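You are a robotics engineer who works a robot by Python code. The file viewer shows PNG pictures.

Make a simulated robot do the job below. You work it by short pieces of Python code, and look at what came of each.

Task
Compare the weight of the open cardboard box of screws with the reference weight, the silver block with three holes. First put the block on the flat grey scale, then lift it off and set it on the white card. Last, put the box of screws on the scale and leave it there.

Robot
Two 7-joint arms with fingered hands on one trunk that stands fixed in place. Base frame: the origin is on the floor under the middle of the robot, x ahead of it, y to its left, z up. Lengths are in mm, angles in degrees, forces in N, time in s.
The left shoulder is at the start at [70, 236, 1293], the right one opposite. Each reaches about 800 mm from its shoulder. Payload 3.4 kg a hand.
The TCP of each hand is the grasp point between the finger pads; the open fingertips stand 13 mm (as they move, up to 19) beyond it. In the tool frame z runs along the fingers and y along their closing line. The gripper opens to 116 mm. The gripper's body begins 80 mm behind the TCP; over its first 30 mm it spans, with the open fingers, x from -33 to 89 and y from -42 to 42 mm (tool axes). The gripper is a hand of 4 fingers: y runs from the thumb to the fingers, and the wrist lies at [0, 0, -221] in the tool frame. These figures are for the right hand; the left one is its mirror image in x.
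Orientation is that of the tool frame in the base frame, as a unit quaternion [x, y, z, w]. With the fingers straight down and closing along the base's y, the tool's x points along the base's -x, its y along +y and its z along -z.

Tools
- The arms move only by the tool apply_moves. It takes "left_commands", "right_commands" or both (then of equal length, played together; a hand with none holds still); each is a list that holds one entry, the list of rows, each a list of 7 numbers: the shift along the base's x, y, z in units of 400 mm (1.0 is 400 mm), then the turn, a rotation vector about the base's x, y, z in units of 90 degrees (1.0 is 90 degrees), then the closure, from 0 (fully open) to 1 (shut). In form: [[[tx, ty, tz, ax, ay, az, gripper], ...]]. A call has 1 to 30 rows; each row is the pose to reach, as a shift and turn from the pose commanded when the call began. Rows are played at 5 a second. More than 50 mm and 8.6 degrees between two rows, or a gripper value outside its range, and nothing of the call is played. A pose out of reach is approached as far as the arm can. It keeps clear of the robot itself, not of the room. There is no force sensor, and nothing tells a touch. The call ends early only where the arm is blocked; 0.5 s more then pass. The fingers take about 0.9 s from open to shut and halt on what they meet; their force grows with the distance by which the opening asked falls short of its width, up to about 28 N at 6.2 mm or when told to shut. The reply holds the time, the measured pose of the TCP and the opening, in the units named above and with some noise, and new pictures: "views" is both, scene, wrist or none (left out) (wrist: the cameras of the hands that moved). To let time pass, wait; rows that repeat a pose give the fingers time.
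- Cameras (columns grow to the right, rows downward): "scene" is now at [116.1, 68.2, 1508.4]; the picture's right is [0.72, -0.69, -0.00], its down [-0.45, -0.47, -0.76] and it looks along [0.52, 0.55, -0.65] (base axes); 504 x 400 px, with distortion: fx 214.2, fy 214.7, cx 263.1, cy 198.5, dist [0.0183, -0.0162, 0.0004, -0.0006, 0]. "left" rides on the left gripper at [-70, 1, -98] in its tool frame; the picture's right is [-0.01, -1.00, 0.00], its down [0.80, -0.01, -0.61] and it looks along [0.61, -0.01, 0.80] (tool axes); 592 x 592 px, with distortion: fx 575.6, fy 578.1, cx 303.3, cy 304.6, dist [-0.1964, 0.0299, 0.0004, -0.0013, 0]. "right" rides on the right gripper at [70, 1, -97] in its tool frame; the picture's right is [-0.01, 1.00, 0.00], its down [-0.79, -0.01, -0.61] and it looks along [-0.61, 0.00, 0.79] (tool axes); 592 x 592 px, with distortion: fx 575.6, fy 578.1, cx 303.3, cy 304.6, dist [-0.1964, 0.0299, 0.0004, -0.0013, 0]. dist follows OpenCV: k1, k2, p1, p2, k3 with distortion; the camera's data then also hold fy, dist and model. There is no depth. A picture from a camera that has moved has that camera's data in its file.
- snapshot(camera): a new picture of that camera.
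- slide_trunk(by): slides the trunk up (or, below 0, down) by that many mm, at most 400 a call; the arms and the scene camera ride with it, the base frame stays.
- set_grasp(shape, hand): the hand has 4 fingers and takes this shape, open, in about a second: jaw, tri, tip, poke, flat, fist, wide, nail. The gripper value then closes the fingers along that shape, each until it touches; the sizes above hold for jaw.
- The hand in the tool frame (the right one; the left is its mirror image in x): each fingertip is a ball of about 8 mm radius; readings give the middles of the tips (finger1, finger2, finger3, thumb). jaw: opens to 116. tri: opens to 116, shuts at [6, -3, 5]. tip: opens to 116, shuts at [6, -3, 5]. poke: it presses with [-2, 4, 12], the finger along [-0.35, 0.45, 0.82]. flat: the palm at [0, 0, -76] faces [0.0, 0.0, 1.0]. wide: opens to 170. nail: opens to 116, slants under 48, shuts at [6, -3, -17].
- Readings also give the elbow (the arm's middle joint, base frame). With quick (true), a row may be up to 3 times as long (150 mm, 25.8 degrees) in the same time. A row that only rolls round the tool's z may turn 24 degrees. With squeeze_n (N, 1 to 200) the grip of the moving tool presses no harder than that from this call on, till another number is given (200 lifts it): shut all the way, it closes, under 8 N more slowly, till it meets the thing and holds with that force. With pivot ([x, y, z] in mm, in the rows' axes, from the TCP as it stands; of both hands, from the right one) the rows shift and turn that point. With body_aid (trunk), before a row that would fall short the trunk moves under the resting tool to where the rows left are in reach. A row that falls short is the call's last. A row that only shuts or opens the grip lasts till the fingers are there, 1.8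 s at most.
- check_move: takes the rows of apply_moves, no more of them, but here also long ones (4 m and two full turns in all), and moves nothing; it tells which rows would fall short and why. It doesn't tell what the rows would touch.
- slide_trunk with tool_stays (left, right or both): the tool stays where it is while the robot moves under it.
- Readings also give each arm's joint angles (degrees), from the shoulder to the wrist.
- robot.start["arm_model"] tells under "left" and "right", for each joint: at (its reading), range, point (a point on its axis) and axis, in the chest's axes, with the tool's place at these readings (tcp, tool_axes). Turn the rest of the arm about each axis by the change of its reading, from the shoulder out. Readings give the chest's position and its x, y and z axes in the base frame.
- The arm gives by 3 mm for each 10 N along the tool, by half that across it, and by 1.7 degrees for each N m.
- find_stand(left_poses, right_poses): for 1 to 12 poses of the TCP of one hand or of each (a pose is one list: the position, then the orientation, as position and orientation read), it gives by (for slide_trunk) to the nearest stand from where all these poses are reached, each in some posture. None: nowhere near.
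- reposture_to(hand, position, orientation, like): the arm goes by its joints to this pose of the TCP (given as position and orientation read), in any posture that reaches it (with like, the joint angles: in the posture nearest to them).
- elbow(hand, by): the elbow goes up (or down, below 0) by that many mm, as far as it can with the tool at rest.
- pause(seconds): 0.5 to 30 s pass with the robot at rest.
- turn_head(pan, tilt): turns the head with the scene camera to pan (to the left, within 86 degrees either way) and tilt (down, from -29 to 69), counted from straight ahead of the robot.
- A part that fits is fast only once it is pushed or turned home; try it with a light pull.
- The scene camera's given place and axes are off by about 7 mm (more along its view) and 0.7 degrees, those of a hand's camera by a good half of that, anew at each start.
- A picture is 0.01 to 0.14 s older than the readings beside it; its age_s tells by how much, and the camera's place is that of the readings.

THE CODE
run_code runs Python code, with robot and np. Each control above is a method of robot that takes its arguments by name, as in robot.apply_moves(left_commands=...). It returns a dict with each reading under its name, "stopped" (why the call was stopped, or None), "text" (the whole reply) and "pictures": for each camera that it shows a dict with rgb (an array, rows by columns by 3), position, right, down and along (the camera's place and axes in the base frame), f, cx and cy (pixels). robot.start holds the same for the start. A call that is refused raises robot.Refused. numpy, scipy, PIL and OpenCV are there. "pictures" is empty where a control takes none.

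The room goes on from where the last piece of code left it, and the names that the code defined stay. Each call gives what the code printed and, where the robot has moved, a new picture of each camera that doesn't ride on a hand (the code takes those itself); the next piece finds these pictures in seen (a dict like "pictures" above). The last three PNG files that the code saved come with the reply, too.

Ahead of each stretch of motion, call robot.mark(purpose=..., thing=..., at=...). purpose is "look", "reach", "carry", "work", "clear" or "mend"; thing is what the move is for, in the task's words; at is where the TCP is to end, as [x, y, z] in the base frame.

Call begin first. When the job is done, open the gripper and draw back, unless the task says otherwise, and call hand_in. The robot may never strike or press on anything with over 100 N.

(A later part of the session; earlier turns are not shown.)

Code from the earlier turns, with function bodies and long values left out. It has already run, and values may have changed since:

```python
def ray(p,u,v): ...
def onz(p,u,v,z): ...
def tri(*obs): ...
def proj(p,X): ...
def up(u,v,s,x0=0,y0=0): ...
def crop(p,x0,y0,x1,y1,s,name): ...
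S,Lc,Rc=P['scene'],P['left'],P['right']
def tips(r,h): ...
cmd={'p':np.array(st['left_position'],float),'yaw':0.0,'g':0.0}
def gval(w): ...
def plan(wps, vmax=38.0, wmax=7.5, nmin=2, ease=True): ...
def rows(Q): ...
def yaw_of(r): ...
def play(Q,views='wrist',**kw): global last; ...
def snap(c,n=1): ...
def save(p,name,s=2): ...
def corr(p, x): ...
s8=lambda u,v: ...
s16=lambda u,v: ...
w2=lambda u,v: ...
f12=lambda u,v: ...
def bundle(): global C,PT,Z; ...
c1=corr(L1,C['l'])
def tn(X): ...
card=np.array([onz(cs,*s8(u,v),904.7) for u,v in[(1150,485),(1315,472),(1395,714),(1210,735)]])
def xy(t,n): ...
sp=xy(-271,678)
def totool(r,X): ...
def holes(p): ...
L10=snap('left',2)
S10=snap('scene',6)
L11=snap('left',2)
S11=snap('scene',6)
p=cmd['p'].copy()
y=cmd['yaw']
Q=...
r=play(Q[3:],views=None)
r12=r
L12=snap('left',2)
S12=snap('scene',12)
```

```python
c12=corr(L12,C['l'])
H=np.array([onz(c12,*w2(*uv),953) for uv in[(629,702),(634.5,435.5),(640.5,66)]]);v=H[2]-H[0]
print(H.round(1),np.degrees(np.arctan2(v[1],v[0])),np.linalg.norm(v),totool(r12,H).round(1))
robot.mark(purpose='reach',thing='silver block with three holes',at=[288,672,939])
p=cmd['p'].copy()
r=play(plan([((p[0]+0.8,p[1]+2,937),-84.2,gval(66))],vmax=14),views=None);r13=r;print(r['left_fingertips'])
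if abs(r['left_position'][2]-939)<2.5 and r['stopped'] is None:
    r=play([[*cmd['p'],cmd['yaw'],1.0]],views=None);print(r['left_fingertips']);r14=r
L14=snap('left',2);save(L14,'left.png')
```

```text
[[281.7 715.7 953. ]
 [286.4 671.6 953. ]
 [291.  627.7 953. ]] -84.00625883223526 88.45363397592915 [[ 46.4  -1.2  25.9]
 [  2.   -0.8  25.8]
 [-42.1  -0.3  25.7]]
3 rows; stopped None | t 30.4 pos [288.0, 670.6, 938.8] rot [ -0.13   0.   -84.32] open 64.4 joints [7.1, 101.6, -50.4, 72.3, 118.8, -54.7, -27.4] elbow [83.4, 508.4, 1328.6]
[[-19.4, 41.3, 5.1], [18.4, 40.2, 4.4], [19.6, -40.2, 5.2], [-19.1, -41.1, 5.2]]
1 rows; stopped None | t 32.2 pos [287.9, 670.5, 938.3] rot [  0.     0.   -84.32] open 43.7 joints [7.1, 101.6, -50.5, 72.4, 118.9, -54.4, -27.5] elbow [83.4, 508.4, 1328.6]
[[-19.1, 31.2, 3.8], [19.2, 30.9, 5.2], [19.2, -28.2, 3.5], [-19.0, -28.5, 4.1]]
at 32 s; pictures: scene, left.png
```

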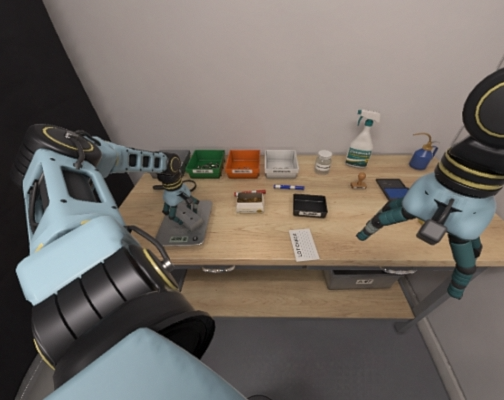

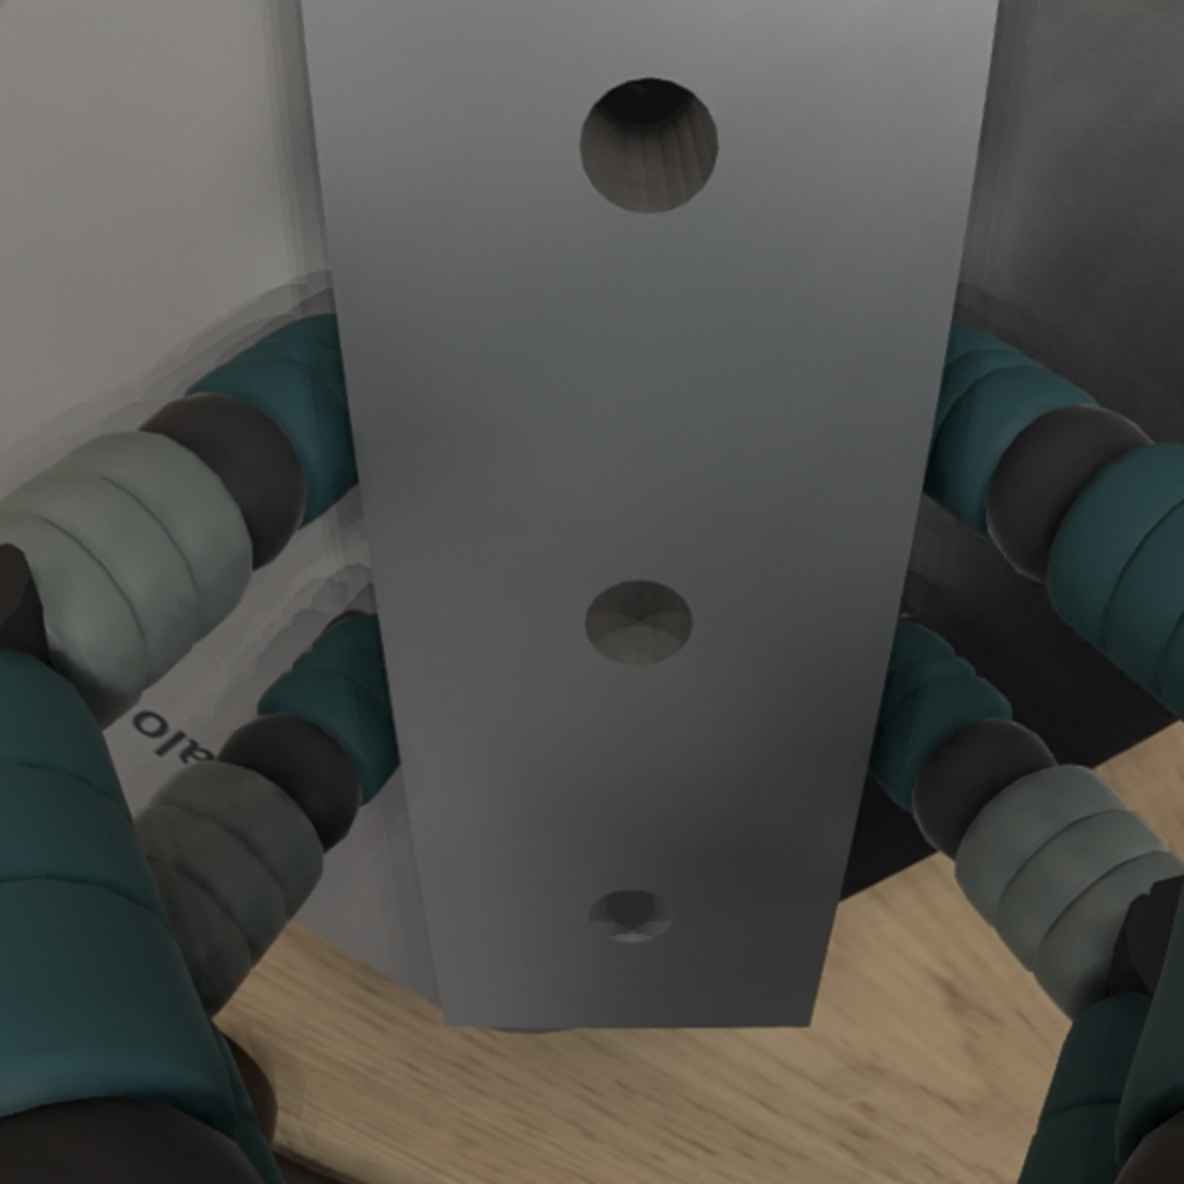

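```python
ax=np.array([np.cos(np.radians(51.4)),np.sin(np.radians(51.4))]);cp=card.mean(0)[:2]+6*ax;print(cp)
robot.mark(purpose='carry',thing='silver block with three holes',at=[cp[0],cp[1],921])
p=cmd['p'].copy()
r=play(plan([((p[0],p[1],955),-84.2,1)],vmax=4.5),views=None);print(r['left_fingertips'])
L15=snap('left',1);save(L15,'left.png')
Q=plan([((297,652,966),-86,1),((375,490,972),-104,1),((490,335,962),-125,1),((cp[0]+1.5,cp[1]+2,938),-128.5,1)],vmax=16)
print(len(Q),Q[:,:4].round(0).tolist())
print(robot.check_move(left_commands=[rows(Q)])['text'])
```

```text
[521.60121178 303.85628342]
4 rows; stopped None | t 33.4 pos [287.1, 670.9, 956.9] rot [ -0.13   0.   -84.41] open 43.8 joints [8.0, 104.4, -50.9, 74.3, 120.1, -55.5, -27.2] elbow [79.0, 506.4, 1337.2]
[[-19.1, 31.2, 3.8], [19.2, 30.9, 5.2], [19.2, -28.2, 3.5], [-19.0, -28.5, 4.1]]
29 [[292.0, 667.0, 959.0, -85.0], [295.0, 658.0, 964.0, -85.0], [298.0, 648.0, 966.0, -86.0], [303.0, 637.0, 967.0, -87.0], [308.0, 625.0, 968.0, -89.0], [314.0, 611.0, 969.0, -90.0], [320.0, 597.0, 970.0, -92.0], [327.0, 581.0, 970.0, -93.0], [335.0, 565.0, 971.0, -95.0], [343.0, 549.0, 971.0, -97.0], [351.0, 532.0, 972.0, -99.0], [361.0, 515.0, 972.0, -101.0], [370.0, 499.0, 972.0, -103.0], [380.0, 482.0, 972.0, -105.0], [390.0, 466.0, 972.0, -107.0], [401.0, 449.0, 971.0, -109.0], [412.0, 433.0, 971.0, -112.0], [423.0, 417.0, 970.0, -114.0], [434.0, 401.0, 969.0, -116.0], [445.0, 387.0, 968.0, -118.0], [456.0, 373.0, 967.0, -120.0], [467.0, 361.0, 966.0, -122.0], [477.0, 349.0, 964.0, -123.0], [486.0, 339.0, 963.0, -124.0], [495.0, 330.0, 960.0, -126.0], [503.0, 322.0, 955.0, -127.0], [511.0, 316.0, 949.0, -127.0], [517.0, 310.0, 943.0, -128.0], [523.0, 306.0, 938.0, -128.0]]
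every row is in reach
left fingertips at the last pose, as now bent (base frame): [[534.0, 269.0, 935.0], [558.0, 299.0, 934.0], [512.0, 336.0, 935.0], [488.0, 306.0, 935.0]]
at 33 s; pictures: scene, left.png
```

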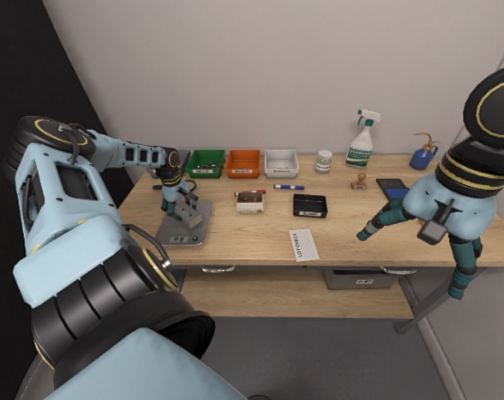

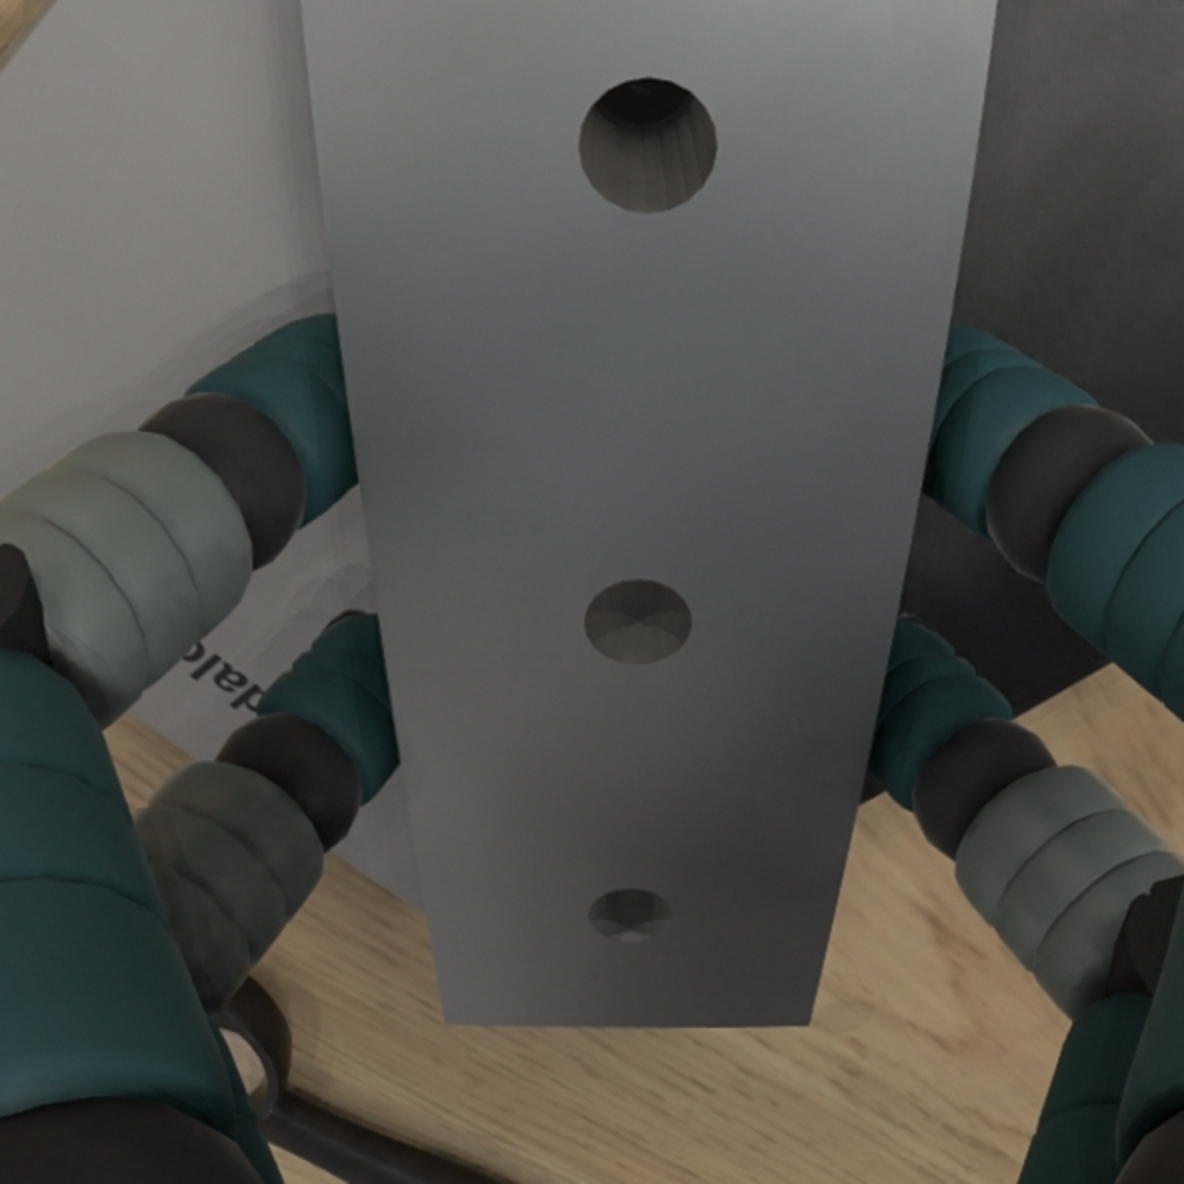

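```python
robot.mark(purpose='carry',thing='silver block with three holes',at=[cp[0],cp[1],921])
r=play(Q,views=None);r16=r;print(r['left_fingertips'])
L16=snap('left',2);save(L16,'left.png');S16=snap('scene',6);crop(S16,220,180,350,280,10,'c1.png')
```

```text
29 rows; stopped None | t 39.8 pos [521.5, 303.2, 941.0] rot [   0.      0.14 -128.3 ] open 43.8 joints [41.0, 40.8, -39.2, 83.0, 53.3, -97.2, -14.8] elbow [230.6, 399.2, 1144.2]
[[-19.1, 31.2, 3.8], [19.2, 30.9, 5.2], [19.2, -28.2, 3.5], [-19.0, -28.5, 4.1]]
at 40 s; pictures: scene, left.png, c1.png
```

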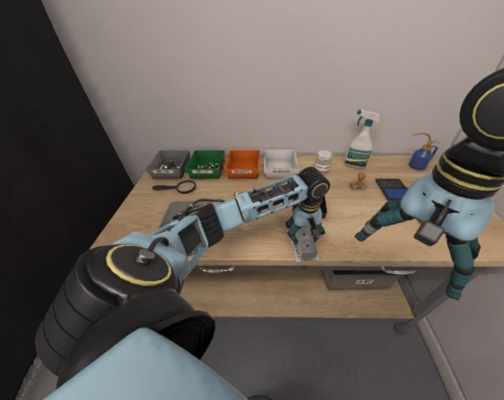

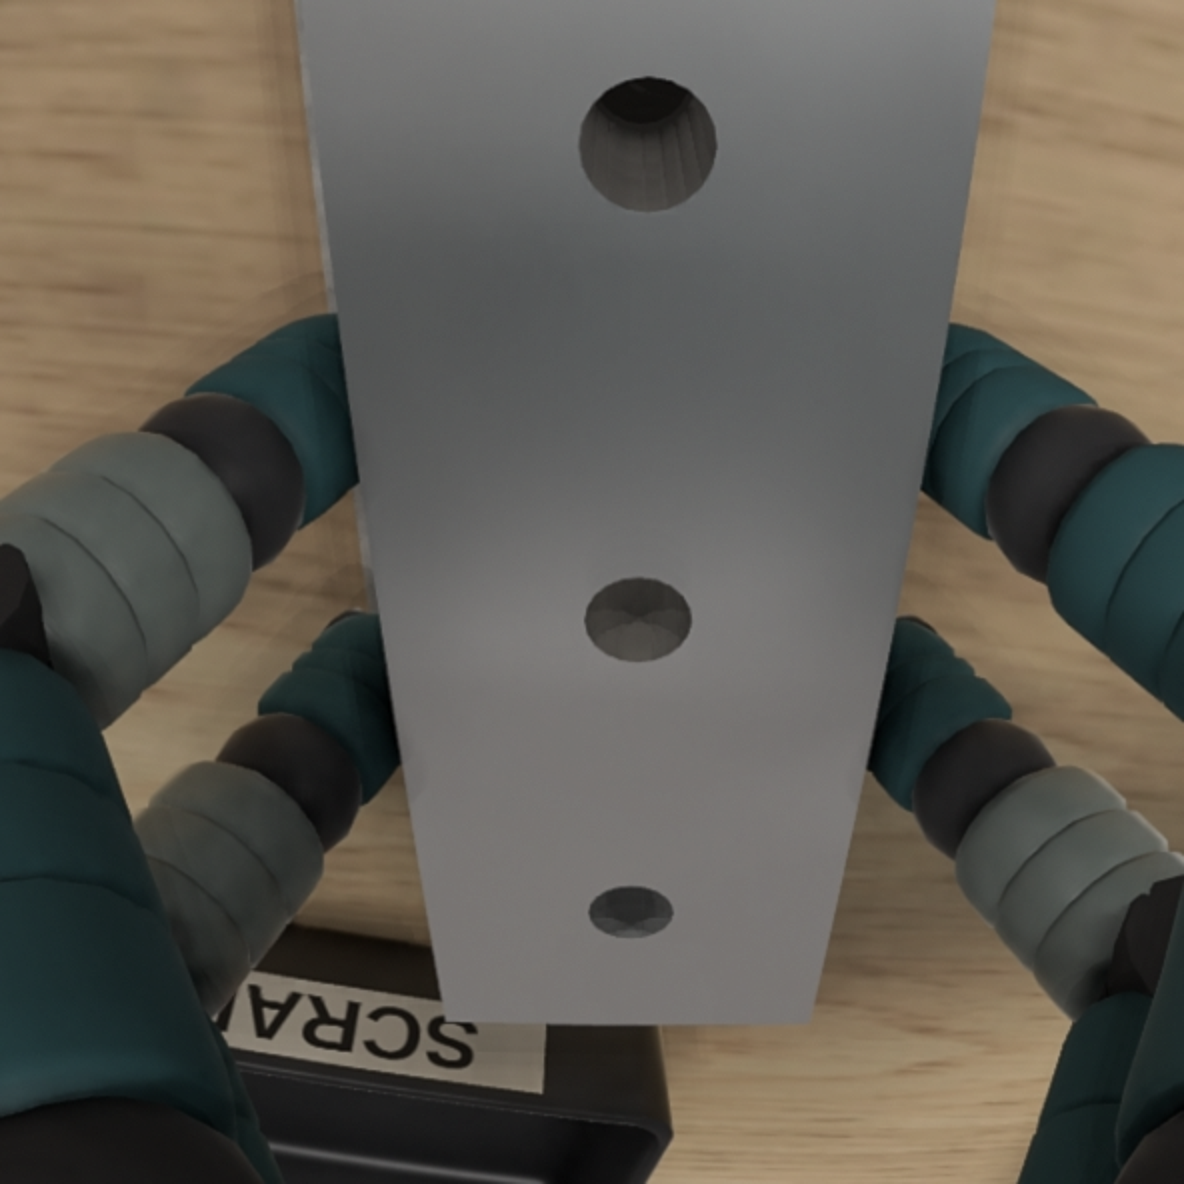

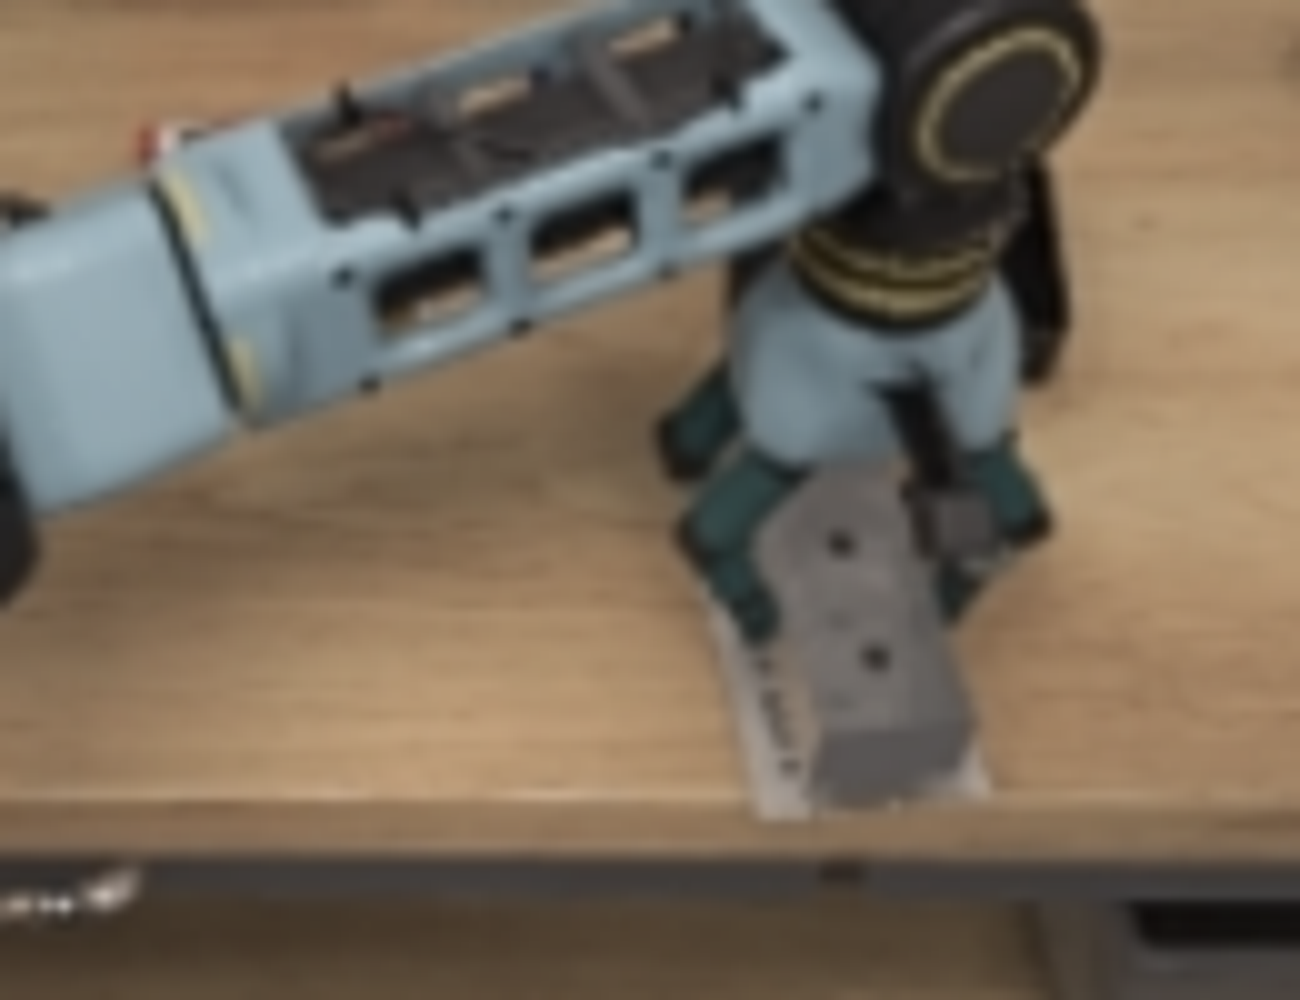

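```python
c16=corr(L16,C['l']);cs16=corr(S16,C['s'])
print([totool(r16,onz(c16,*w2(*uv),905)).round(1) for uv in[(297,40),(328,290),(364,560)]])
print('card in tool',totool(r16,card).round(1))
s10=lambda u,v:up(u,v,10,220,180)
print('card now',[totool(r16,onz(cs16,*s10(*uv),905)).round(1) for uv in[(757,820),(992,797)]])
print('holes',[totool(r16,onz(cs16,*s10(*uv),955.5)).round(1) for uv in[(840,543),(875,657)]])
print('near top corners',[totool(r16,onz(cs16,*s10(*uv),955.5)).round(1) for uv in[(820,735),(975,720)]])
print('near bot corners',[totool(r16,onz(cs16,*s10(*uv),925.5)).round(1) for uv in[(808,806),(955,790)]])
print('holes hand',[totool(r16,onz(c16,*w2(*uv),955.5)).round(1) for uv in[(631,912),(638,619),(648,144)]])
print(S16['position'],S['position'],r16['chest position'],r16['chest axes'])
```

```text
[array([-45. ,  36.7,  35.9]), array([-14.6,  36.4,  35.9]), array([26.6, 36.5, 36. ])]
card in tool [[ 58.5 -38.   36.4]
 [ 57.6  38.   36.3]
 [-68.3  37.1  36.2]
 [-69.6 -38.4  36.3]]
card now [array([-69.8, -39.1,  36. ]), array([-69.9,  37. ,  35.9])]
holes [array([ -3.4,  -1.7, -14.5]), array([-48.2,  -1.7, -14.5])]
near top corners [array([-73.9, -25.2, -14.5]), array([-73.9,  22.4, -14.6])]
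near bot corners [array([-79. , -27. ,  15.5]), array([-78.5,  19.4,  15.4])]
holes hand [array([ 40.5,  -1.8, -14.5]), array([ -3.3,  -1.5, -14.5]), array([-46.5,  -1.3, -14.5])]
[ 118.5   67.9 1508.1] [ 116.1   68.2 1508.4] [4.6, 1.9, 1293.0] [[1.0, 0.0, -0.0038], [0.0, 1.0, -0.0016], [0.0038, 0.0016, 1.0]]
at 40 s; pictures: none, as the robot has not moved
```

```python
robot.mark(purpose='carry',thing='silver block with three holes',at=[524,305.5,920])
p=cmd['p'].copy()
r=play(plan([((p[0]+2.3,p[1]+2.2,917),-128.5,1)],vmax=4.5),views=None);r17=r;print(r['left_fingertips'])
L17=snap('left',2);save(L17,'left.png');S17=snap('scene',6);crop(S17,270,210,340,275,16,'c1.png')
```

```text
5 rows; stopped None | t 41.1 pos [523.5, 305.2, 923.6] rot [   0.43   -0.14 -128.3 ] open 43.8 joints [40.3, 39.9, -39.8, 80.3, 52.3, -94.3, -16.2] elbow [231.4, 397.2, 1139.8]
[[-19.1, 31.2, 3.8], [19.2, 30.9, 5.2], [19.2, -28.2, 3.5], [-19.0, -28.5, 4.1]]
at 41 s; pictures: scene, left.png, c1.png
```

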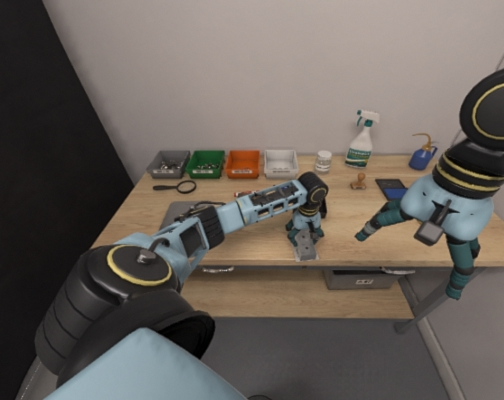

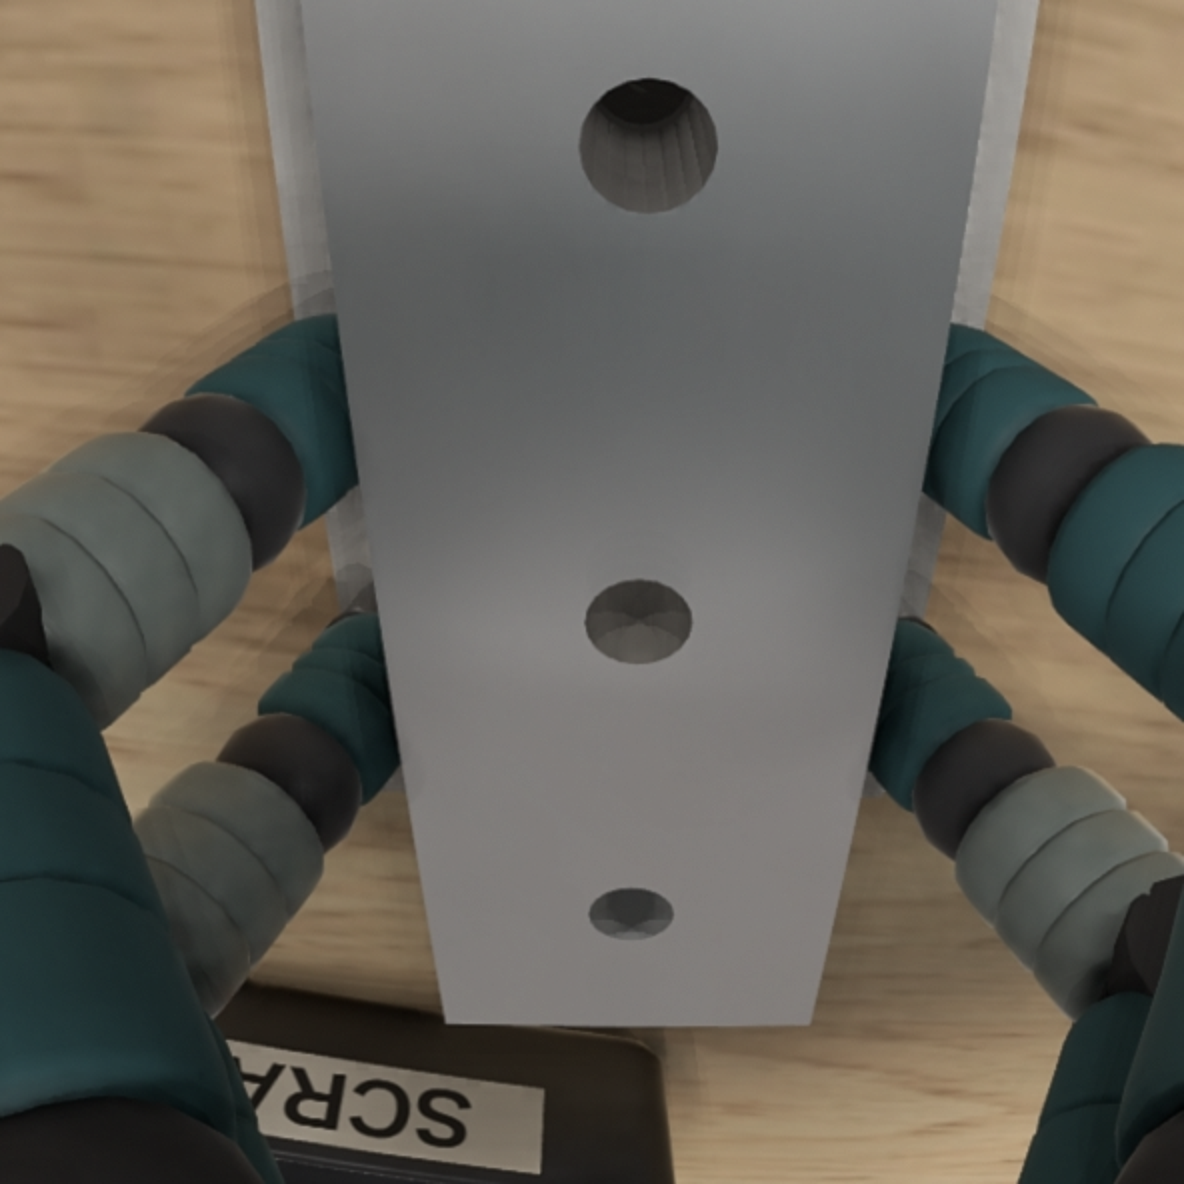

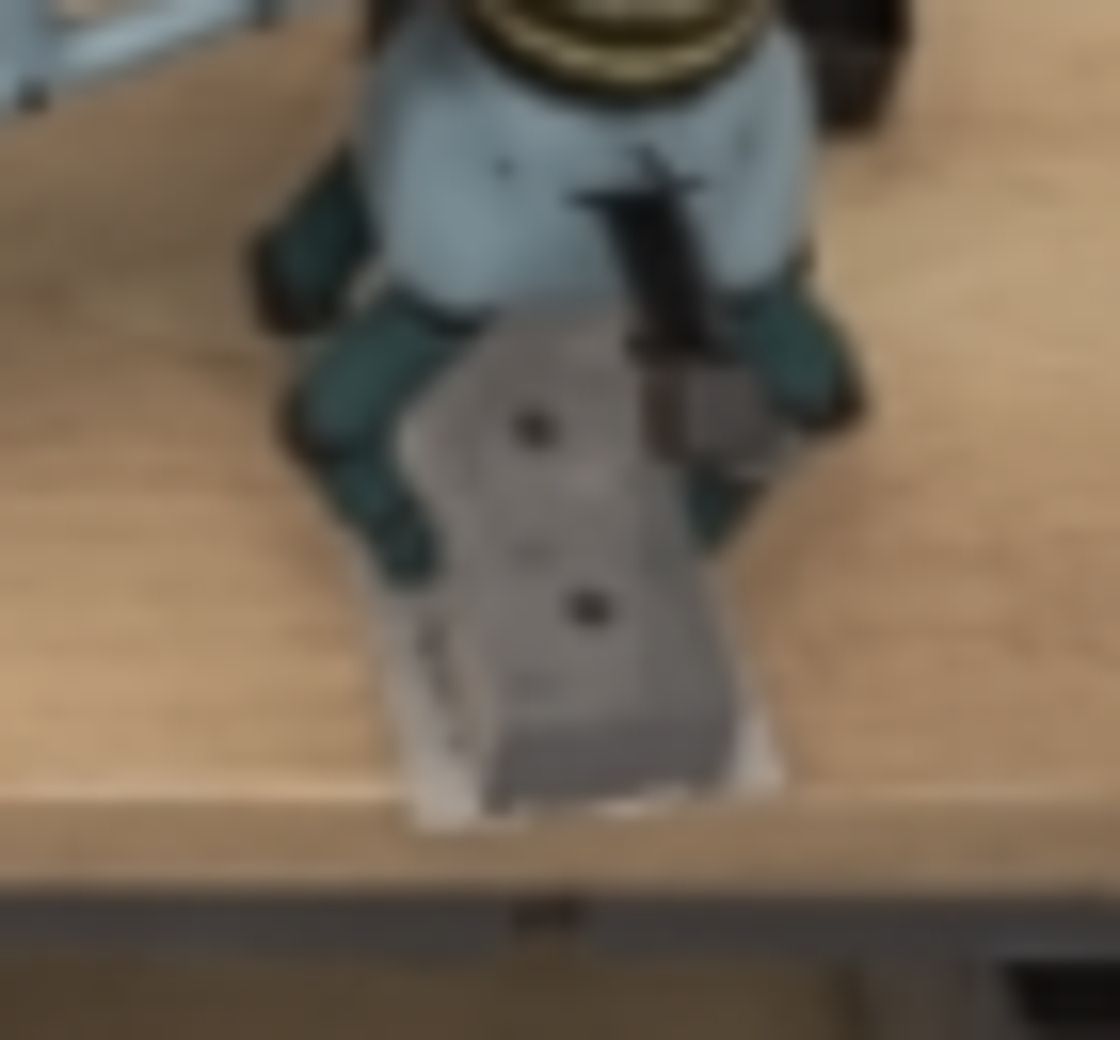

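```python
p=cmd['p'].copy();y=cmd['yaw']
robot.mark(purpose='clear',thing='silver block with three holes',at=[524,305.5,965])
r=play([[p[0],p[1],919.5,y,1],[p[0],p[1],920,y,gval(58)],[p[0],p[1],920.5,y,gval(74)],[p[0],p[1],921,y,gval(74)]],views=None)
if r['left_opening']>65:
    r=play(plan([((p[0],p[1],968),y,gval(76))],vmax=18),views=None)
    bx=xy(-36,753);bv=xy(-18,753);print(bx,bv)
    robot.mark(purpose='reach',thing='open cardboard box of screws',at=[bv[0],bv[1],1040])
    Q=plan([((524,335,1005),-119,gval(80)),((522,470,1045),-70,gval(96)),((bv[0]+1,bv[1]+1,1040),-45,gval(100))],vmax=32)
    r=play(Q,views=None);r18=r
    L18=snap('left',3);save(L18,'left.png');S18=snap('scene',6);crop(S18,220,170,350,280,10,'c1.png')
```

```text
4 rows; stopped None | t 43.3 pos [524.6, 303.7, 922.1] rot [   0.     0.  -128.3] open 72.4 joints [40.4, 39.7, -39.9, 80.0, 52.2, -94.4, -16.2] elbow [229.7, 395.5, 1136.8]
3 rows; stopped None | t 44.5 pos [524.2, 305.9, 968.7] rot [   0.14   -0.14 -128.3 ] open 74.2 joints [43.4, 41.3, -37.9, 84.3, 54.5, -100.8, -14.7] elbow [230.3, 404.8, 1150.6]
[506.99556211 557.90725036] [519.72348417 545.17932829]
13 rows; stopped None | t 47.6 pos [520.5, 544.1, 1040.1] rot [ -0.12   0.12 -44.82] open 99.7 joints [55.0, 50.8, -23.6, 53.3, 49.3, -103.9, 29.5] elbow [231.7, 439.1, 1206.9]
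at 48 s; pictures: scene, left.png, c1.png
```

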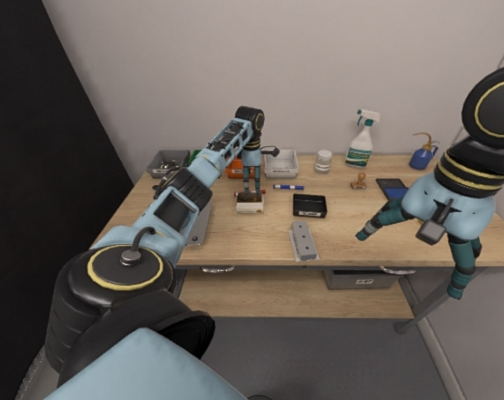

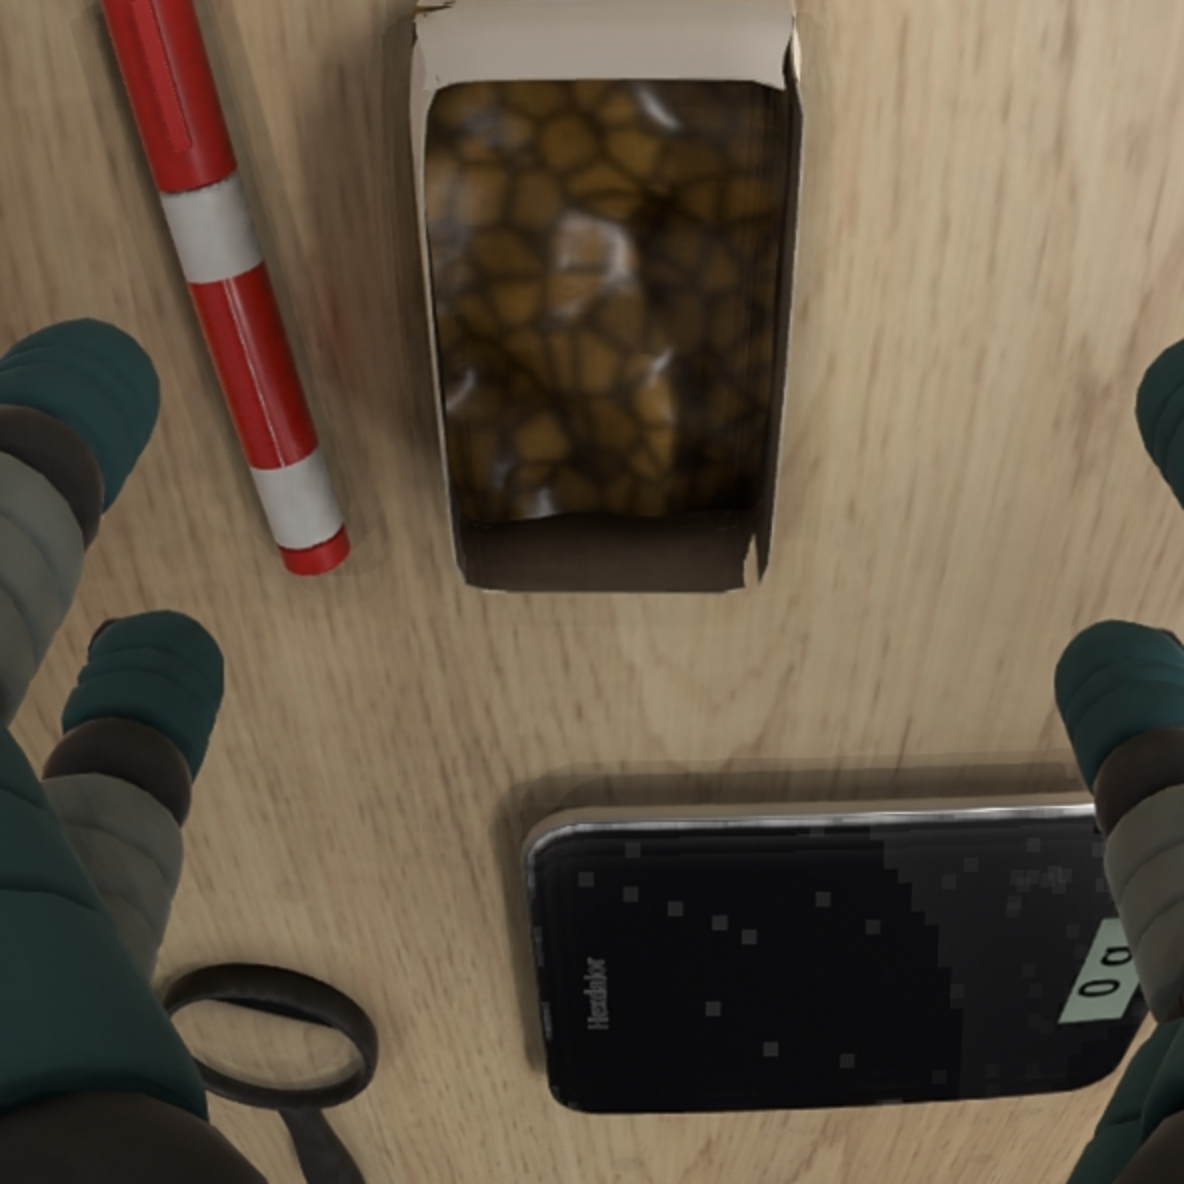

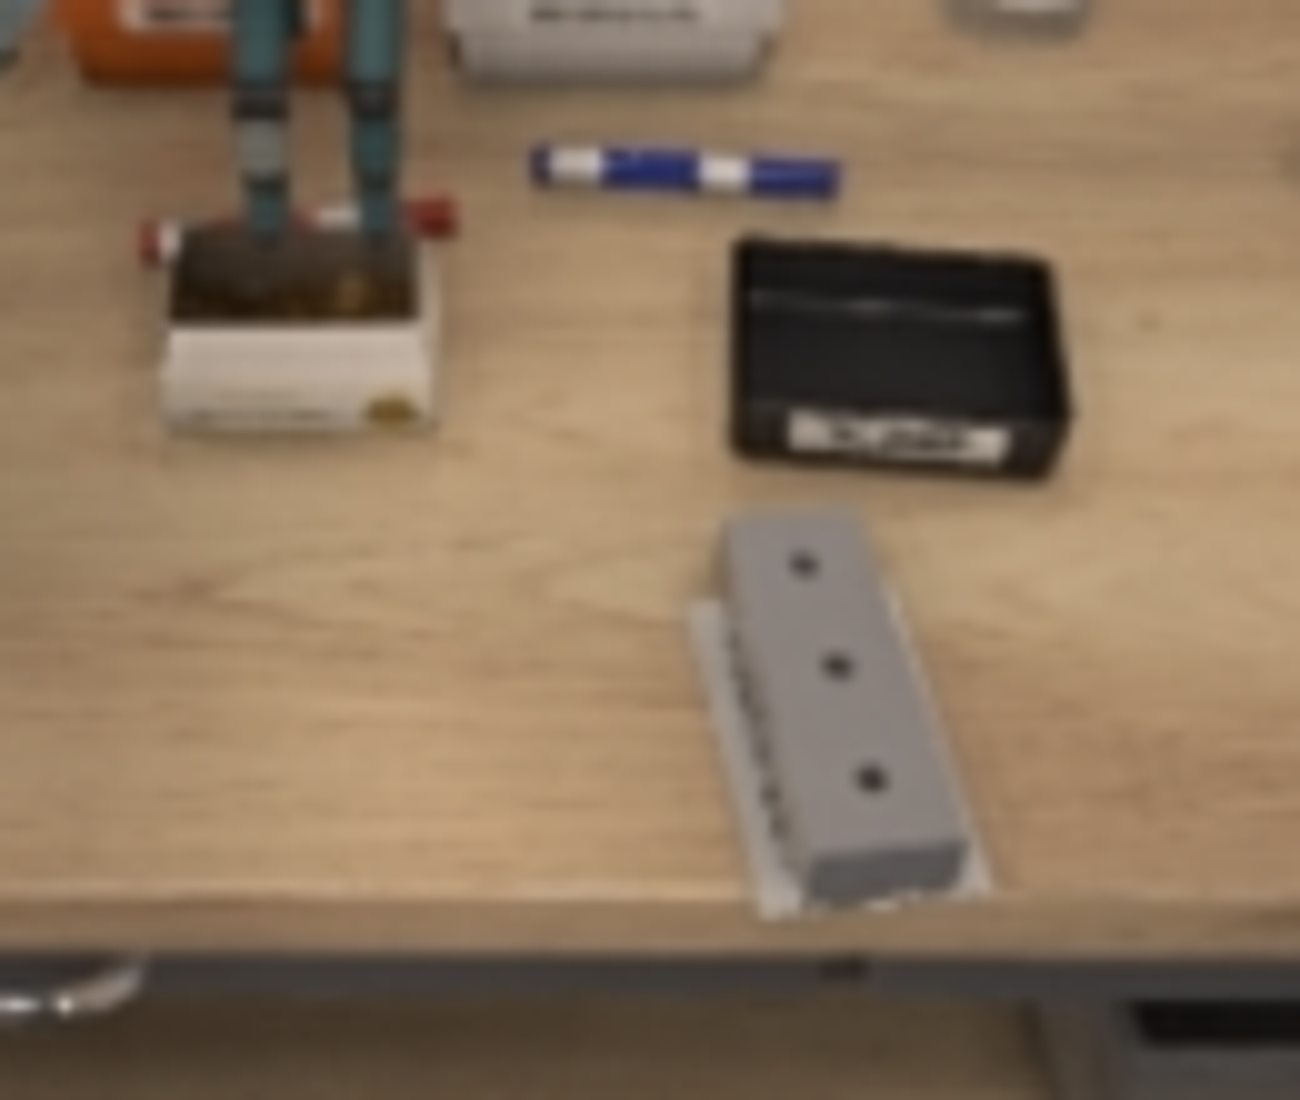

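```python
c18=corr(L18,C['l']);cs18=corr(S18,C['s'])
s10b=lambda u,v:up(u,v,10,220,170)
for nm,a,b in[('NL',(762,585),(168,326)),('FL',(466,586),(180,232)),('FR',(432,88),(414,232)),('NR',(790,85),(421,324))]:
    X,e=tri((c18,*w2(*a)),(cs18,*s10b(*b)));print(nm,X,tn(X),e)
X,e=tri((c18,*w2(762,585)),(c1,*w2(192,826)));print('NL via L1',X,tn(X),e)
for z in(950,955,960):
    print(z,[tn(onz(c18,*w2(*uv),z)) for uv in[(762,585),(466,586),(432,88),(790,85),(788,350),(435,350)]])
print('lower outline',[tn(onz(c18,*w2(*uv),930)) for uv in[(412,100),(803,110),(420,5),(795,5)]])
print('marker',[tn(onz(c18,*w2(*uv),913)) for uv in[(348,545),(265,262),(200,0)]])
print('scale',[tn(onz(c18,*w2(*uv),923.7)) for uv in[(620,820),(1080,812),(525,870),(548,1070),(600,1111),(1060,1092),(1060,1022),(1107,921)]])
```

```text
NL [455.4 571.5 957.9] [-82.1 726.1] [0.6, 0.6]
FL [495.1 614.4 955.3] [-84.4 784.5] [0.0, 0.0]
FR [562.1 547.6 954.5] [ 10.3 784.7] [1.3, 1.3]
NR [524.8 506.4 956.5] [ 13.  729.2] [0.1, 0.1]
NL via L1 [455.4 571.2 957.5] [-81.9 725.9] [0.1, 0.1]
950 [array([-87.3, 724.7]), array([-88.4, 785.4]), array([ 10.5, 785.1]), array([ 11.7, 728.1]), array([-35. , 724.5]), array([-35.8, 787.7])]
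955 [array([-83.6, 725.5]), array([-84.6, 784.6]), array([ 11.7, 784.3]), array([ 12.8, 728.9]), array([-32.6, 725.3]), array([-33.4, 786.8])]
960 [array([-79.9, 726.4]), array([-80.8, 783.8]), array([ 12.8, 783.6]), array([ 13.9, 729.7]), array([-30.3, 726.2]), array([-31., 786.])]
lower outline [array([  3.9, 791.8]), array([  2.9, 722.4]), array([ 20.5, 789.4]), array([ 21.2, 725.3])]
marker [array([-104.2,  818.9]), array([-32.7, 828.1]), array([ 20.8, 833.9])]
scale [array([-188.6,  752.1]), array([-186.4,  619.7]), array([-210.9,  779.4]), array([-325. ,  775.8]), array([-355.7,  756.8]), array([-350.8,  576.9]), array([-298.6,  592.9]), array([-239.1,  594.4])]
at 48 s; pictures: none, as the robot has not moved
```

```python
bx=xy(-34.5,756);print(bx)
robot.mark(purpose='reach',thing='open cardboard box of screws',at=[bx[0],bx[1],927])
Q=plan([((bx[0]+1.5,bx[1]-0.5,990),-45,gval(90)),((bx[0]+.5,bx[1]+1,960),-45,gval(88)),((bx[0]+.5,bx[1]+1,926),-45,gval(88))],vmax=18)
print(Q.round(1).tolist())
r=play(Q,views=None);r19=r;print(r['left_fingertips'],tn(np.array(r['left_position'])))
L19=snap('left',2);save(L19,'left.png')
```

```text
[510.17754263 558.96791053]
[[517.9, 550.0, 1029.2, -45.0, 0.2], [514.5, 554.6, 1013.4, -45.0, 0.2], [512.0, 558.0, 994.4, -45.0, 0.2], [510.9, 559.6, 973.9, -45.0, 0.2], [510.7, 560.0, 954.2, -45.0, 0.2], [510.7, 560.0, 937.5, -45.0, 0.2], [510.7, 560.0, 926.0, -45.0, 0.2]]
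7 rows; stopped None | t 49.7 pos [509.5, 557.5, 927.8] rot [  0.     0.12 -45.03] open 88.1 joints [46.7, 46.9, -23.2, 42.9, 48.2, -88.6, 24.4] elbow [228.9, 430.2, 1176.8]
[[-19.5, 52.2, 5.4], [18.7, 52.0, 5.8], [18.9, -52.3, 4.6], [-18.9, -51.7, 5.1]] [-33.9 754.5]
at 50 s; pictures: scene, left.png
```

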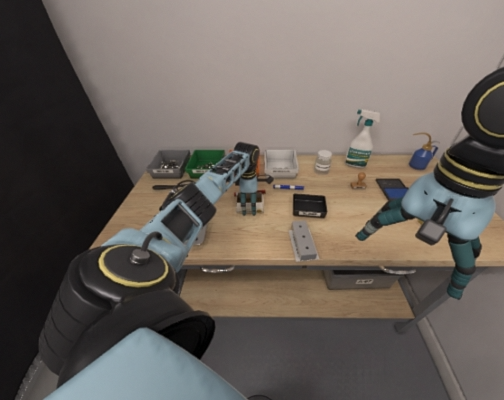

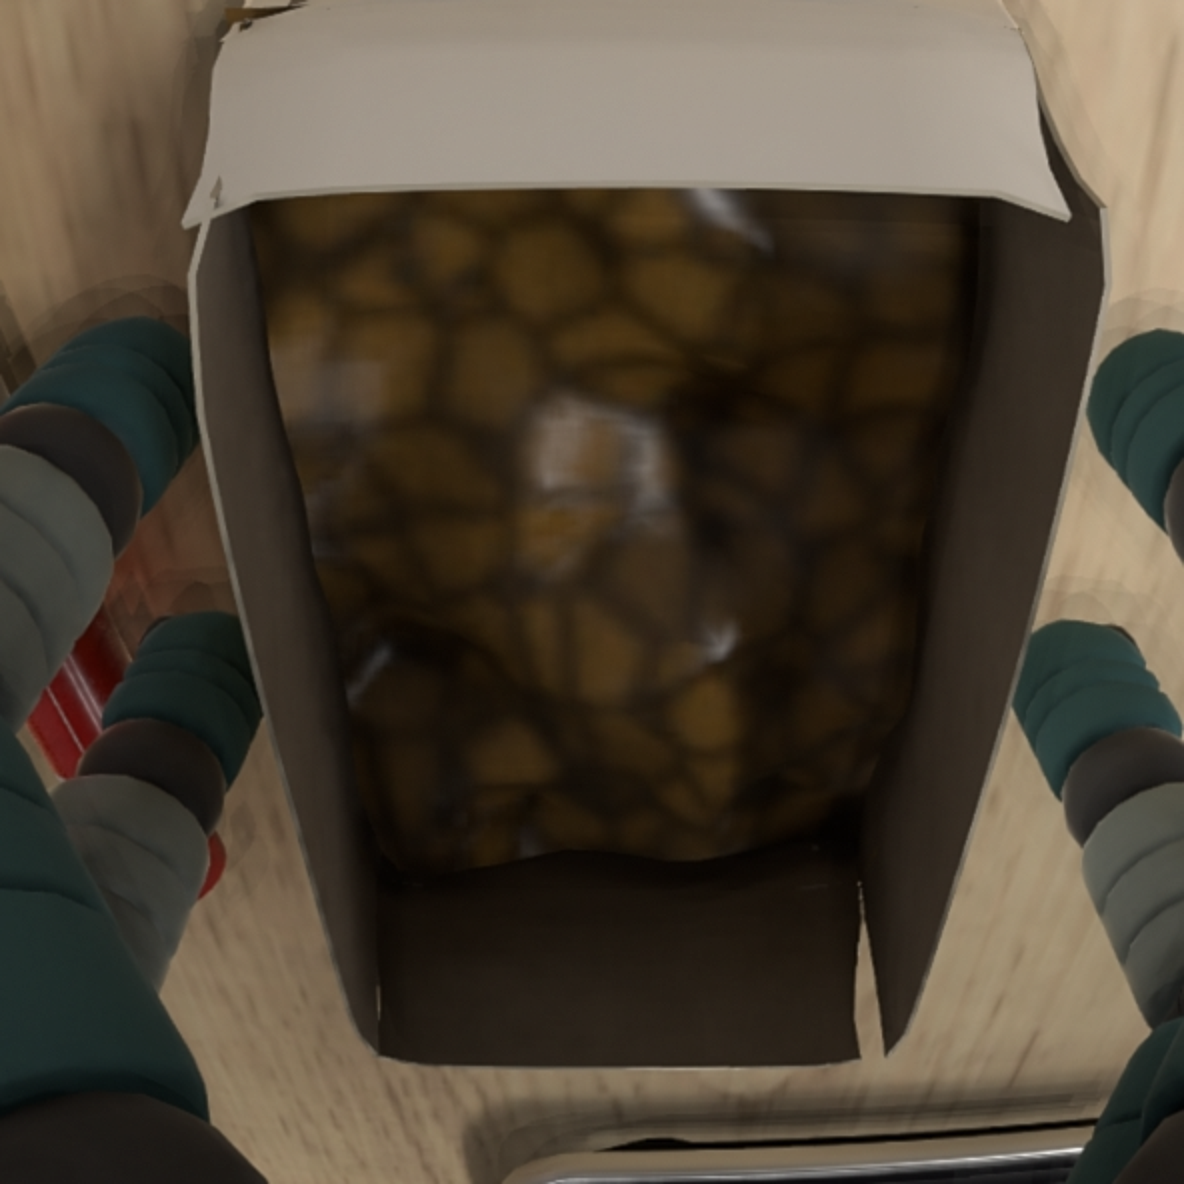

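```python
robot.mark(purpose='reach',thing='open cardboard box of screws',at=[bx[0],bx[1],927])
r=play([[*cmd['p'],cmd['yaw'],1.0]],views=None);print(r['left_fingertips']);r20=r
L20=snap('left',1);save(L20,'c1.png')
if 52<r['left_opening']<74:
    robot.mark(purpose='carry',thing='open cardboard box of screws',at=[sp[0],sp[1],946])
    p=cmd['p'].copy()
    r=play(plan([((p[0],p[1],940),-45,1)],vmax=3.6),views=None);print(r['left_fingertips']);r21=r
    L21=snap('left',1);save(L21,'left.png')
```

```text
1 rows; stopped None | t 52.2 pos [510.0, 558.1, 925.9] rot [  0.     0.   -45.03] open 63.1 joints [46.7, 46.9, -23.2, 42.9, 48.2, -88.5, 24.5] elbow [228.9, 430.2, 1176.8]
[[-18.8, 44.2, 4.6], [18.1, 42.8, 4.8], [19.0, -37.6, 5.9], [-18.0, -38.6, 3.9]]
4 rows; stopped None | t 53.5 pos [510.0, 557.4, 941.3] rot [  0.     0.12 -45.03] open 63.1 joints [46.5, 48.1, -22.7, 45.8, 48.6, -90.9, 25.5] elbow [227.7, 433.3, 1179.6]
[[-18.8, 44.2, 4.6], [18.1, 42.8, 4.8], [19.0, -37.6, 5.9], [-18.0, -38.6, 3.9]]
at 54 s; pictures: scene, c1.png, left.png
```

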